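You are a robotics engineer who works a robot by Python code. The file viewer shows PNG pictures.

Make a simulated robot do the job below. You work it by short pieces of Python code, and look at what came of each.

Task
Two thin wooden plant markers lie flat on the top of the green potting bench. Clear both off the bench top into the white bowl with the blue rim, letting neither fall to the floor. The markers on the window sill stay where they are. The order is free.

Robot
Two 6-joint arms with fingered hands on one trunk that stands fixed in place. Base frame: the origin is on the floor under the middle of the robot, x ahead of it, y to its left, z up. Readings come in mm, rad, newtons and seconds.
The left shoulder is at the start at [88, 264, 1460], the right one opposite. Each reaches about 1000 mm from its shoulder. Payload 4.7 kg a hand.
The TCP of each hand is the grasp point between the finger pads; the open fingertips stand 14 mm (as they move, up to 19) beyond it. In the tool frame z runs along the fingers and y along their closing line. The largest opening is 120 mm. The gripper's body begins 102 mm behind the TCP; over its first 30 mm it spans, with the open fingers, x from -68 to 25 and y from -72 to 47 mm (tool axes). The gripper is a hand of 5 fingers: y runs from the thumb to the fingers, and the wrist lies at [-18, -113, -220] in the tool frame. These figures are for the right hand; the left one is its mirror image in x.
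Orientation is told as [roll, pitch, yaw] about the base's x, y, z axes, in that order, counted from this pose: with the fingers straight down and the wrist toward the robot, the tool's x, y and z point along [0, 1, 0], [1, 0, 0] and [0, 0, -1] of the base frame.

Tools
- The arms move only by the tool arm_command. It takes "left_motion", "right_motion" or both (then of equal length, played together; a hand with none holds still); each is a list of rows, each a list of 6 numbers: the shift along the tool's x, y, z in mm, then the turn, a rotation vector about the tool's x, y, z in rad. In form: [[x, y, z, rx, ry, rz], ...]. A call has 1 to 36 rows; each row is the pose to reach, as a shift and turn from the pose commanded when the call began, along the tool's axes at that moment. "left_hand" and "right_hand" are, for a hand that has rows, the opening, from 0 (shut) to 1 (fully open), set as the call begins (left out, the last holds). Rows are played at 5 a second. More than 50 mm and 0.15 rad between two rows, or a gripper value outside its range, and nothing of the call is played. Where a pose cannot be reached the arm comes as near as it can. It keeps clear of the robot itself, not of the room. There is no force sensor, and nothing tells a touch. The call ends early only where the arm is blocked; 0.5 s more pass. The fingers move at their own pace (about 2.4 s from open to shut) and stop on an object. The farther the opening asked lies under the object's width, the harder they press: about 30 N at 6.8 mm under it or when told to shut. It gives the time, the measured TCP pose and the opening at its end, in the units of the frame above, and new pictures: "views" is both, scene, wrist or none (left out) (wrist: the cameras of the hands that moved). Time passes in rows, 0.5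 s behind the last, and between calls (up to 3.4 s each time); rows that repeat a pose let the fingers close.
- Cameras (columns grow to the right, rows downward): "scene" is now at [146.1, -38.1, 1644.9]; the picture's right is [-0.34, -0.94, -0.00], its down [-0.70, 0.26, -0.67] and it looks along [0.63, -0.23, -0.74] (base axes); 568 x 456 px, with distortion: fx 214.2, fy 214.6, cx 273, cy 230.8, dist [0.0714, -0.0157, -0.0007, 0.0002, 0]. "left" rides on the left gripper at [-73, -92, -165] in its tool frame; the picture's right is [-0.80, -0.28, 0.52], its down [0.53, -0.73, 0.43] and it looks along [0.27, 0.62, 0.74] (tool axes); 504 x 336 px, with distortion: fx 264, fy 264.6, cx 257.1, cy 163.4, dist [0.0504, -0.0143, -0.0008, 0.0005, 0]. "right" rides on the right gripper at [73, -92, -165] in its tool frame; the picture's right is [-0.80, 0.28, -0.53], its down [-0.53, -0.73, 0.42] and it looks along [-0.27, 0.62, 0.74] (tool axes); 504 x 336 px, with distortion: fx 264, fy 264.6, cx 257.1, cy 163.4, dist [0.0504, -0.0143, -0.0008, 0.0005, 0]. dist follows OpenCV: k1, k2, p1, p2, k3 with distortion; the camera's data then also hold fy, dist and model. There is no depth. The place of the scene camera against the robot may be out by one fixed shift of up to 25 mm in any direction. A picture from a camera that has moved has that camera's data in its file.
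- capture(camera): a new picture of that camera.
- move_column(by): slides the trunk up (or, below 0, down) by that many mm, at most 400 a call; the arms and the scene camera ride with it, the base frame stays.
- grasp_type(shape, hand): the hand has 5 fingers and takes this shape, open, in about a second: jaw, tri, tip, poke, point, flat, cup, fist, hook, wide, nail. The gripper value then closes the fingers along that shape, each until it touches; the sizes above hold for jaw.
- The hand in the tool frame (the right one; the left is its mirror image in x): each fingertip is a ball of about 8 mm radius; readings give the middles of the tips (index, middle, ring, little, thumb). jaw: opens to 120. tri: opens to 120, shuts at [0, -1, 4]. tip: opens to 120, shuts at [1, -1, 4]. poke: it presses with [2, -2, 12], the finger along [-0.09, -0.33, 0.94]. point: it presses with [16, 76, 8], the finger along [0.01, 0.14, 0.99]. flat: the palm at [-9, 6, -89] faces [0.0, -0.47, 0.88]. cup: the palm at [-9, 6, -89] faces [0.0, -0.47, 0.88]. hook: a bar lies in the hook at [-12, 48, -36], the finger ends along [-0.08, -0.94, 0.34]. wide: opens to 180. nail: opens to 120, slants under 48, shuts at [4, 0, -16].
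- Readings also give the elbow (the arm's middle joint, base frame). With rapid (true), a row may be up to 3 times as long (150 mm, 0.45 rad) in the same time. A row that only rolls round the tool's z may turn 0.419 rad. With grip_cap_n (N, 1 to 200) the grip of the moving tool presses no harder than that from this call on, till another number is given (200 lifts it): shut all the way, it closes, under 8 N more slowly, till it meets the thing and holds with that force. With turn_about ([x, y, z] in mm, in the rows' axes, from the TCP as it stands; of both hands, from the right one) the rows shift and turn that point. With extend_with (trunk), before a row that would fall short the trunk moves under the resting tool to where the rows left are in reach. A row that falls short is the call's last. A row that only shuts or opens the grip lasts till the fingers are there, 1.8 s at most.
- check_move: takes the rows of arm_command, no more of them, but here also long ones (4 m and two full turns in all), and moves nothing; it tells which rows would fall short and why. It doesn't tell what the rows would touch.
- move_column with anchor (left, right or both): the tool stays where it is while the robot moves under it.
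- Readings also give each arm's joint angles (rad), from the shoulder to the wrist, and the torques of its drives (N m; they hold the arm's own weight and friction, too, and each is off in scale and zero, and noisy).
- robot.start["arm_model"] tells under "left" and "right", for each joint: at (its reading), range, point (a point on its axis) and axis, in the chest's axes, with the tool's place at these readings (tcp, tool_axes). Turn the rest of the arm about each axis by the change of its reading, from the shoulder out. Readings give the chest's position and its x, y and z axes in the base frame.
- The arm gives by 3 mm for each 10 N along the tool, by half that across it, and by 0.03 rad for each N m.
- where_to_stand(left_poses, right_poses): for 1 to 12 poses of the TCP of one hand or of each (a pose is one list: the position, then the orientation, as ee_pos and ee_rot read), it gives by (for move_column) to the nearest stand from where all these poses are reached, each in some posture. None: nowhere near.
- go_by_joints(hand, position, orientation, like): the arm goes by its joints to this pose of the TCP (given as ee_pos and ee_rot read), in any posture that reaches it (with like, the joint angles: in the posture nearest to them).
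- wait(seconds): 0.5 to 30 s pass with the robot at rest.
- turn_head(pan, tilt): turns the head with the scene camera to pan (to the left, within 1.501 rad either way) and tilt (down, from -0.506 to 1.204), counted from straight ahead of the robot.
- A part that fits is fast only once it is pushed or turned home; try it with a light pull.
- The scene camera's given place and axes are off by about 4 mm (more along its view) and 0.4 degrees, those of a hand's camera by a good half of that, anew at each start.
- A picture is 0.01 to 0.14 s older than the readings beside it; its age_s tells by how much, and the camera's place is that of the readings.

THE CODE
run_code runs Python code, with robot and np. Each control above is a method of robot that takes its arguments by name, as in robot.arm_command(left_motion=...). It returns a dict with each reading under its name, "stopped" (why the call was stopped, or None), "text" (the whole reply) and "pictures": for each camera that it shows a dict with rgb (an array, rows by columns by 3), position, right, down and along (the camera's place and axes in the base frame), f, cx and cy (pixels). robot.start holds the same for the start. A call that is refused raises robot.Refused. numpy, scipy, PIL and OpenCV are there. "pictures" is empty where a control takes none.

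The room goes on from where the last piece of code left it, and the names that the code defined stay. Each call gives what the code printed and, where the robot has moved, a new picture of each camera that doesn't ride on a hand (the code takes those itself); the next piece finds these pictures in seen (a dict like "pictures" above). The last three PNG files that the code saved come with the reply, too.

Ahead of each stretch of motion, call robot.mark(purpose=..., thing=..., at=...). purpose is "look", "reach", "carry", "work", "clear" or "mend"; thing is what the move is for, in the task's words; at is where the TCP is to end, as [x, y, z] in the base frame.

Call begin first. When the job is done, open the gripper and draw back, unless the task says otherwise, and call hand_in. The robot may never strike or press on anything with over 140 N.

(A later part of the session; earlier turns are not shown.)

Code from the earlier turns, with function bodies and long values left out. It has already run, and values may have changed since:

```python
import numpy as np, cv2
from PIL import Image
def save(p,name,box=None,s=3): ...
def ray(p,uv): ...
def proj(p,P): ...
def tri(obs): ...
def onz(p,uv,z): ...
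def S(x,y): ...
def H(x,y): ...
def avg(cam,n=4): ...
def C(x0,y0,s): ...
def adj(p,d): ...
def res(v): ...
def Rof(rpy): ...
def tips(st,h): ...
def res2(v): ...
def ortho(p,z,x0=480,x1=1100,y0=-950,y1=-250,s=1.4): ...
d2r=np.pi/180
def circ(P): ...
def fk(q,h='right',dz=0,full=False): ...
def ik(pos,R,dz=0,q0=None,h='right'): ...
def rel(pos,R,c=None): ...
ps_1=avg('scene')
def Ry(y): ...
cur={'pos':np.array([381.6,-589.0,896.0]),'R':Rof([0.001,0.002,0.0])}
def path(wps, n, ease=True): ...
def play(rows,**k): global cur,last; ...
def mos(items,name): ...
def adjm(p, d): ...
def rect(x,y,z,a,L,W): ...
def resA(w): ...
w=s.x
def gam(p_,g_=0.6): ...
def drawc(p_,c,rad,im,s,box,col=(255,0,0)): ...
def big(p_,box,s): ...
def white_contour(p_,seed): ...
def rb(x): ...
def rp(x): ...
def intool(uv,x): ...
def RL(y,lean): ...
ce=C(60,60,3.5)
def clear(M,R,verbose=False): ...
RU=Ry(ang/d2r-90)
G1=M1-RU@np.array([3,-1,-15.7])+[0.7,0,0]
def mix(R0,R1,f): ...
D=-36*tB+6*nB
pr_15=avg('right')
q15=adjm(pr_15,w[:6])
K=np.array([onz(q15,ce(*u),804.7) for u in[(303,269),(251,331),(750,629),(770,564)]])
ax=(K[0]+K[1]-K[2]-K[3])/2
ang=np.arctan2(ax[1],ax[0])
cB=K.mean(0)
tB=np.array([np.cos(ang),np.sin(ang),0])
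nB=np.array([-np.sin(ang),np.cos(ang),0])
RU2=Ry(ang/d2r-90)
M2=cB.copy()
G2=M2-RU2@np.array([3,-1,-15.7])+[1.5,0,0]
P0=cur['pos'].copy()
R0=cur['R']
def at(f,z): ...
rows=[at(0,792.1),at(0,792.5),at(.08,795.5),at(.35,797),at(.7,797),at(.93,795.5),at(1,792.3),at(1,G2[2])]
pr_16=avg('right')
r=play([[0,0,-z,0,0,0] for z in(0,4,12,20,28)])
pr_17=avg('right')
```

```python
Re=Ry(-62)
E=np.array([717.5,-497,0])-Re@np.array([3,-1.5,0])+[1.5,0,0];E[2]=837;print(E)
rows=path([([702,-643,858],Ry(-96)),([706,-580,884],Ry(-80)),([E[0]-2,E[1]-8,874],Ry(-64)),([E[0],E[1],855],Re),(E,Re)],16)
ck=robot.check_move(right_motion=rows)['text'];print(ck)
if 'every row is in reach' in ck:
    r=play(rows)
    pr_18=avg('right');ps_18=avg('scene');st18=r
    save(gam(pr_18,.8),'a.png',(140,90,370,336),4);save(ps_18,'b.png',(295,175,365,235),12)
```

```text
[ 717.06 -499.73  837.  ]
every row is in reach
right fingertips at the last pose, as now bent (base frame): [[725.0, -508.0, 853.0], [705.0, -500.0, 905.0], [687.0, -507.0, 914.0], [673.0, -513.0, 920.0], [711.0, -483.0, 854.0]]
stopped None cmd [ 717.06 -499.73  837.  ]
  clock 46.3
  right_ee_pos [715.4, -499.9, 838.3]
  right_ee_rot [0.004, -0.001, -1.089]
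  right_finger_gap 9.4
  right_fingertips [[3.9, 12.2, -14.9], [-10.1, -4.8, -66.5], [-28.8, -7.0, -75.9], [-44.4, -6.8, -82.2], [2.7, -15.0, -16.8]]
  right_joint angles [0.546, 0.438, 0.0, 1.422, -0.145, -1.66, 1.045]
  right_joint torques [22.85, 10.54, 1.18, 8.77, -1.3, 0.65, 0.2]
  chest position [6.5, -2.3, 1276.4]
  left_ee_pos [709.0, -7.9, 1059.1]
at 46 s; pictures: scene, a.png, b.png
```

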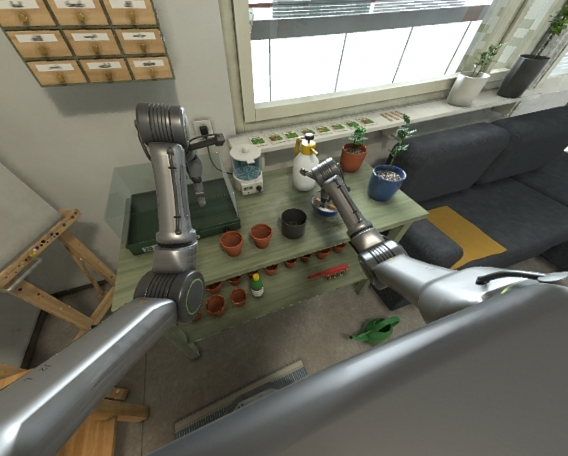

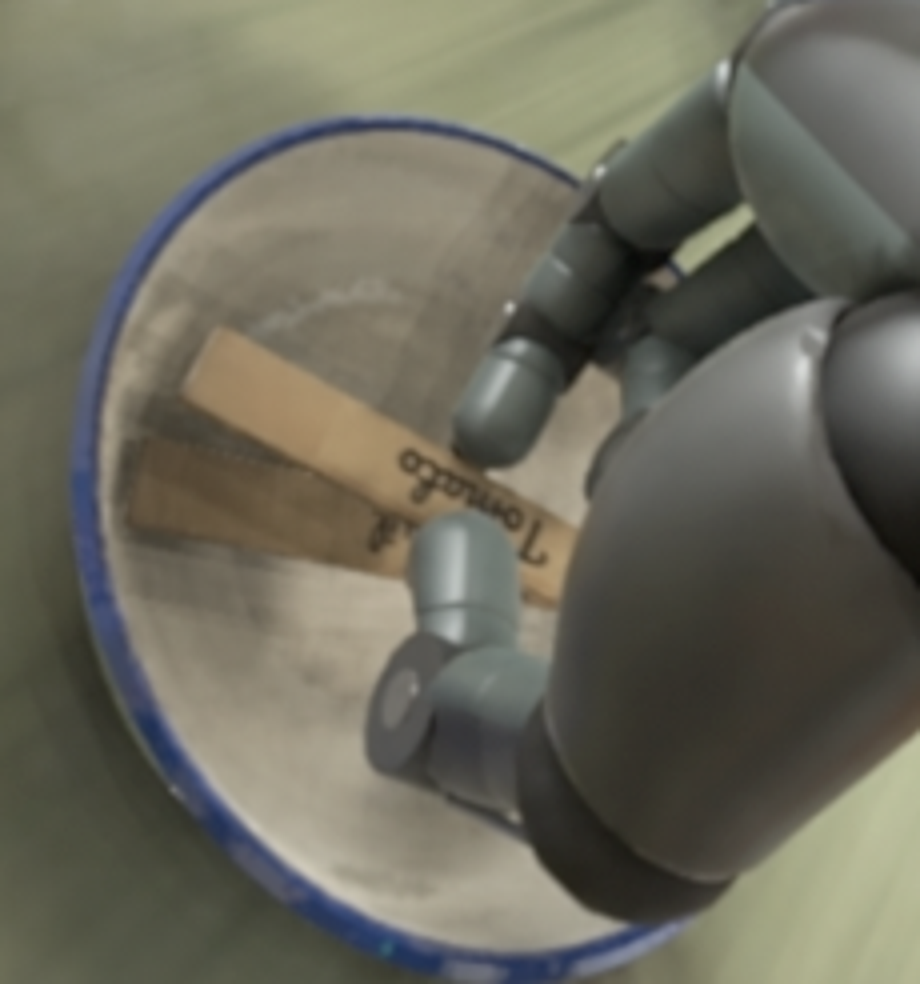

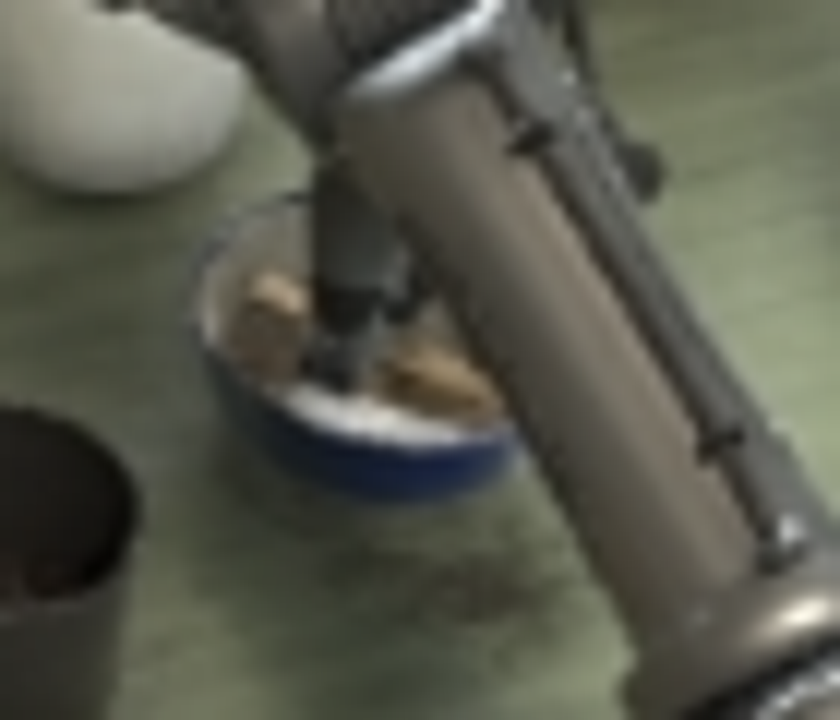

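```python
robot.mark(purpose='clear',thing='second plant marker, let go in the bowl',at=[530,-560,940])
r=play([[0]*6],right_hand=0.25)
pr_19=avg('right',2);save(gam(pr_19,.8),'a.png',(140,90,370,336),3)
r=play(path([(E+[-1,0,28],Re),(E+[-10,-3,52],Ry(-59))],4,ease=False))
rows=path([([625,-530,925],Ry(-42)),([530,-560,940],Ry(-22))],9)
ck=robot.check_move(right_motion=rows)['text'];print(ck)
if 'every row is in reach' in ck: r=play(rows,right_hand=1.0)
pr_20=avg('right');ps_20=avg('scene')
save(pr_20,'b.png',s=2);save(ps_20,'c.png',(220,100,430,260),5)
```

```text
stopped None cmd [ 717.06 -499.73  837.  ]
  clock 47.9
  right_ee_pos [715.3, -499.8, 838.4]
  right_ee_rot [0.004, -0.001, -1.089]
  right_finger_gap 29.1
  right_fingertips [[3.7, 23.4, -14.7], [-9.3, -5.3, -58.0], [-30.3, -7.9, -66.0], [-44.7, -8.4, -74.0], [2.9, -24.0, -16.4]]
  right_joint angles [0.546, 0.438, 0.0, 1.424, -0.145, -1.66, 1.047]
  right_joint torques [23.77, 11.17, 1.2, 8.44, -1.2, 0.6, 0.2]
  chest position [6.5, -2.3, 1276.4]
  left_ee_pos [709.1, -7.9, 1059.1]
stopped None cmd [ 707.06 -502.73  889.  ]
  clock 49.2
  right_ee_pos [704.6, -501.5, 890.5]
  right_ee_rot [0.005, -0.001, -1.031]
  right_finger_gap 29.1
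  right_fingertips [[3.7, 23.4, -14.7], [-9.3, -5.3, -58.0], [-30.3, -7.9, -66.0], [-43.4, -9.0, -73.7], [2.9, -24.0, -16.4]]
  right_joint angles [0.552, 0.494, 0.0, 1.555, -0.073, -1.765, 0.984]
  right_joint torques [23.62, 12.22, 1.43, 8.08, -1.04, 0.55, 0.11]
  chest position [6.1, -2.6, 1276.4]
  left_ee_pos [708.7, -8.1, 1059.3]
every row is in reach
right fingertips at the last pose, as now bent (base frame): [[551.0, -565.0, 956.0], [520.0, -566.0, 998.0], [510.0, -584.0, 1007.0], [504.0, -596.0, 1015.0], [507.0, -547.0, 957.0]]
stopped None cmd [ 530. -560.  940.]
  clock 51.5
  right_ee_pos [526.6, -558.0, 941.3]
  right_ee_rot [-0.003, 0.002, -0.386]
  right_finger_gap 112.9
  right_fingertips [[-0.2, 67.5, 2.4], [-10.0, -5.6, -56.0], [-30.3, -7.9, -66.0], [-43.4, -9.0, -73.7], [0.0, -69.0, 2.1]]
  right_joint angles [0.047, 1.129, 0.0, 2.087, 0.709, -1.398, 0.857]
  right_joint torques [11.52, 19.09, 1.33, 3.68, -0.99, 0.69, 0.22]
  chest position [3.2, -2.7, 1275.7]
  left_ee_pos [709.3, -7.7, 1058.9]
at 54 s; pictures: scene, a.png, b.png, c.png
```

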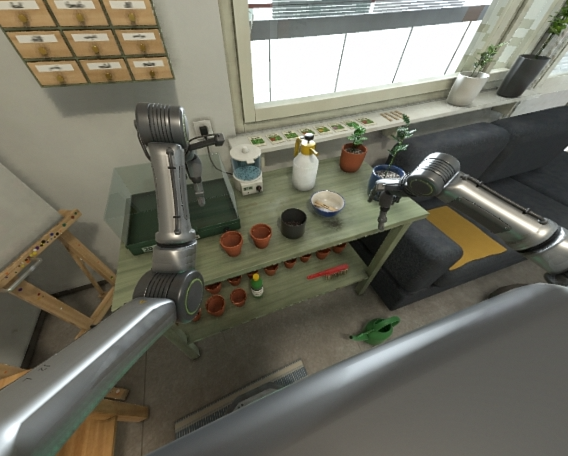

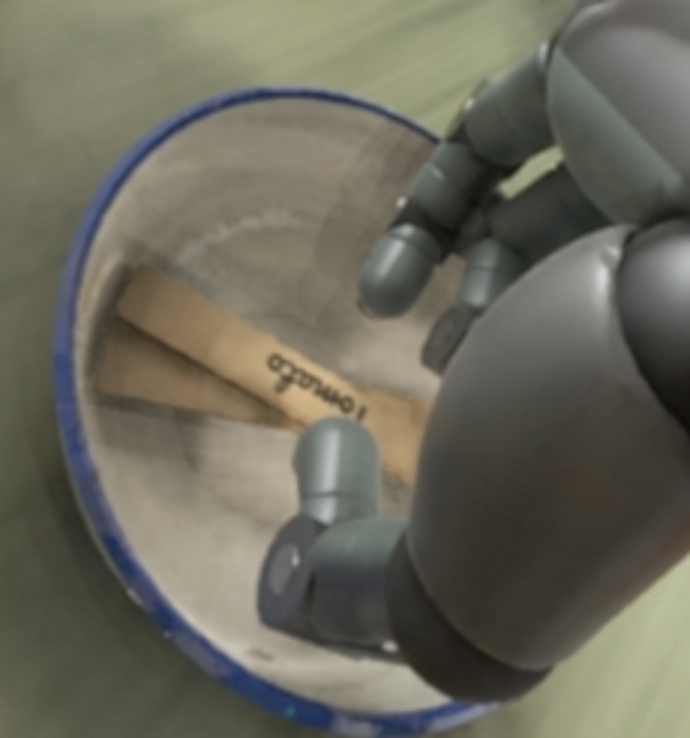

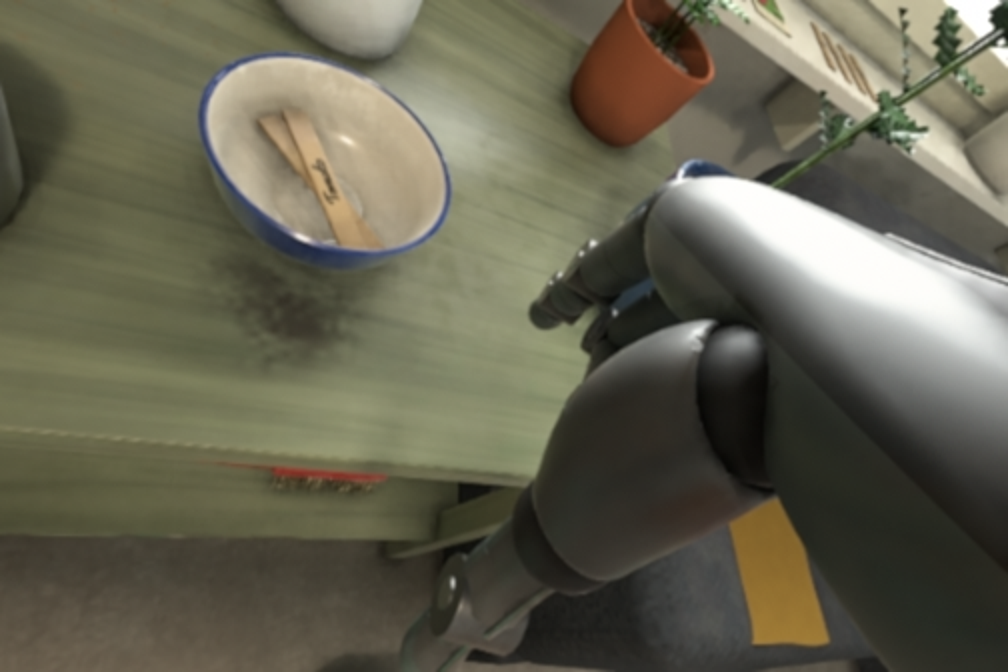

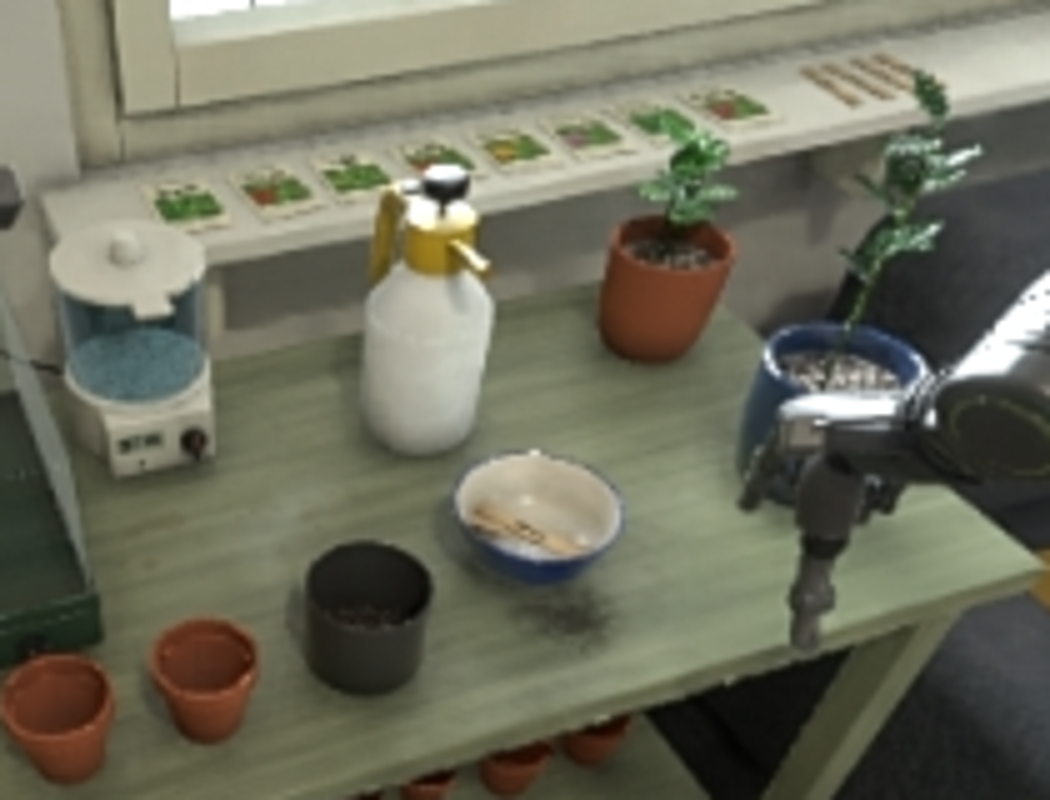

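```python
box=(200,100,430,280)
A_=big(ps_1,box,3);B_=big(ps_20,box,3)
Dd=np.clip(np.abs(A_.astype(int)-B_.astype(int))*3,0,255).astype(np.uint8)
Image.fromarray(np.vstack([np.hstack([A_,B_]),np.hstack([Dd,np.zeros_like(Dd)])])).save('a.png')
```

```text
at 54 s; pictures: a.png
```

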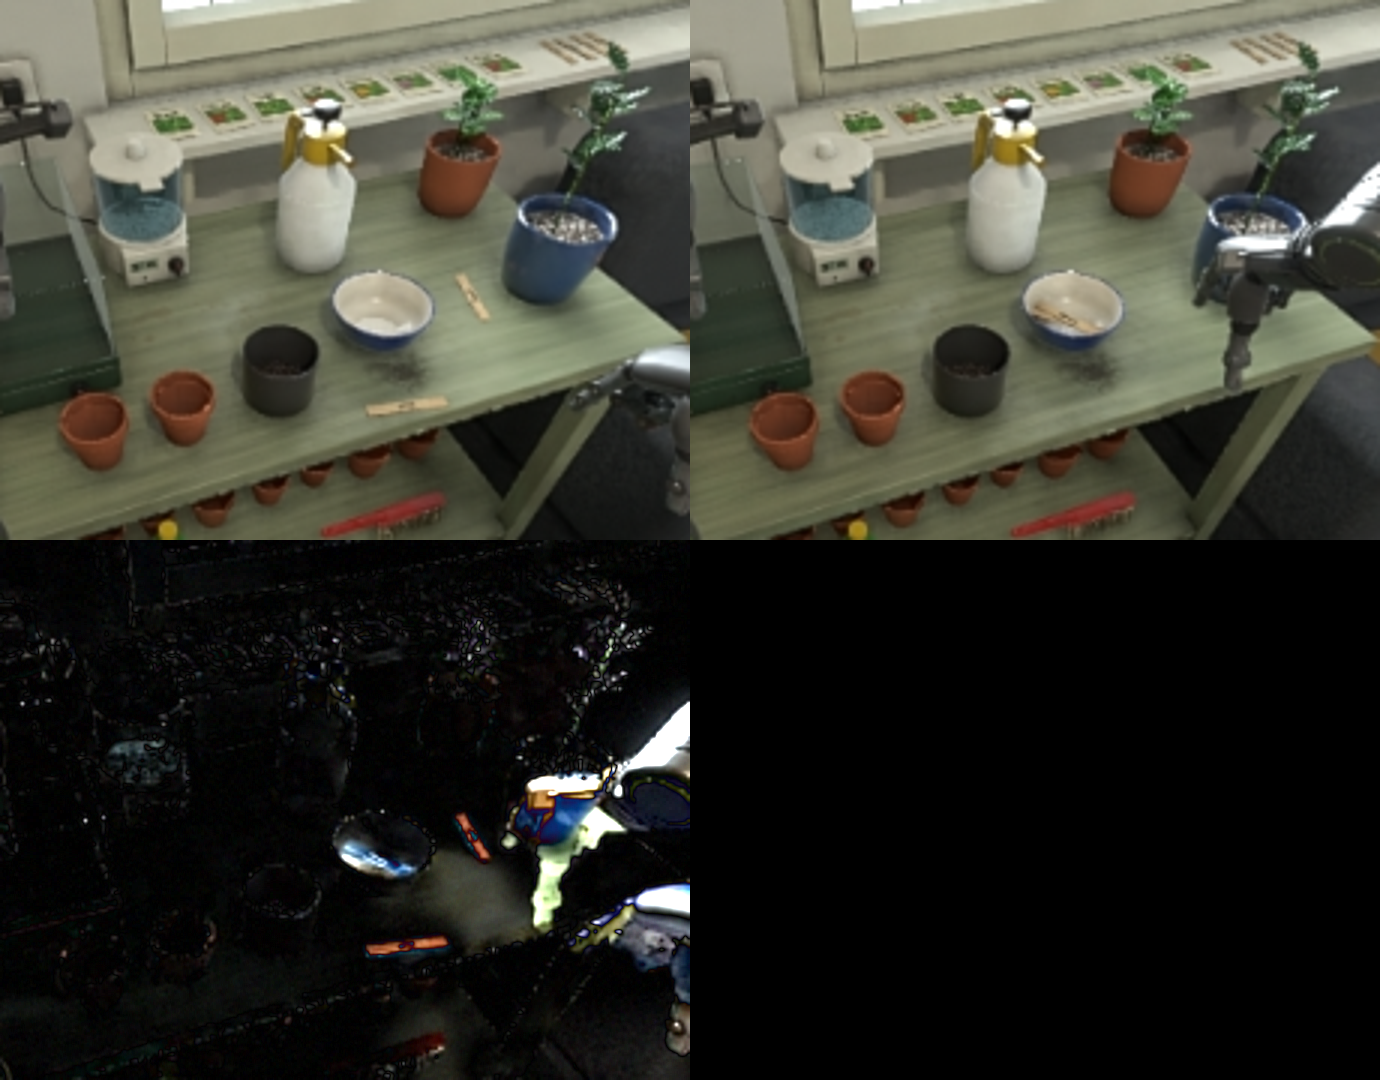

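Request:
hand_in()

```text
Handed in.
```

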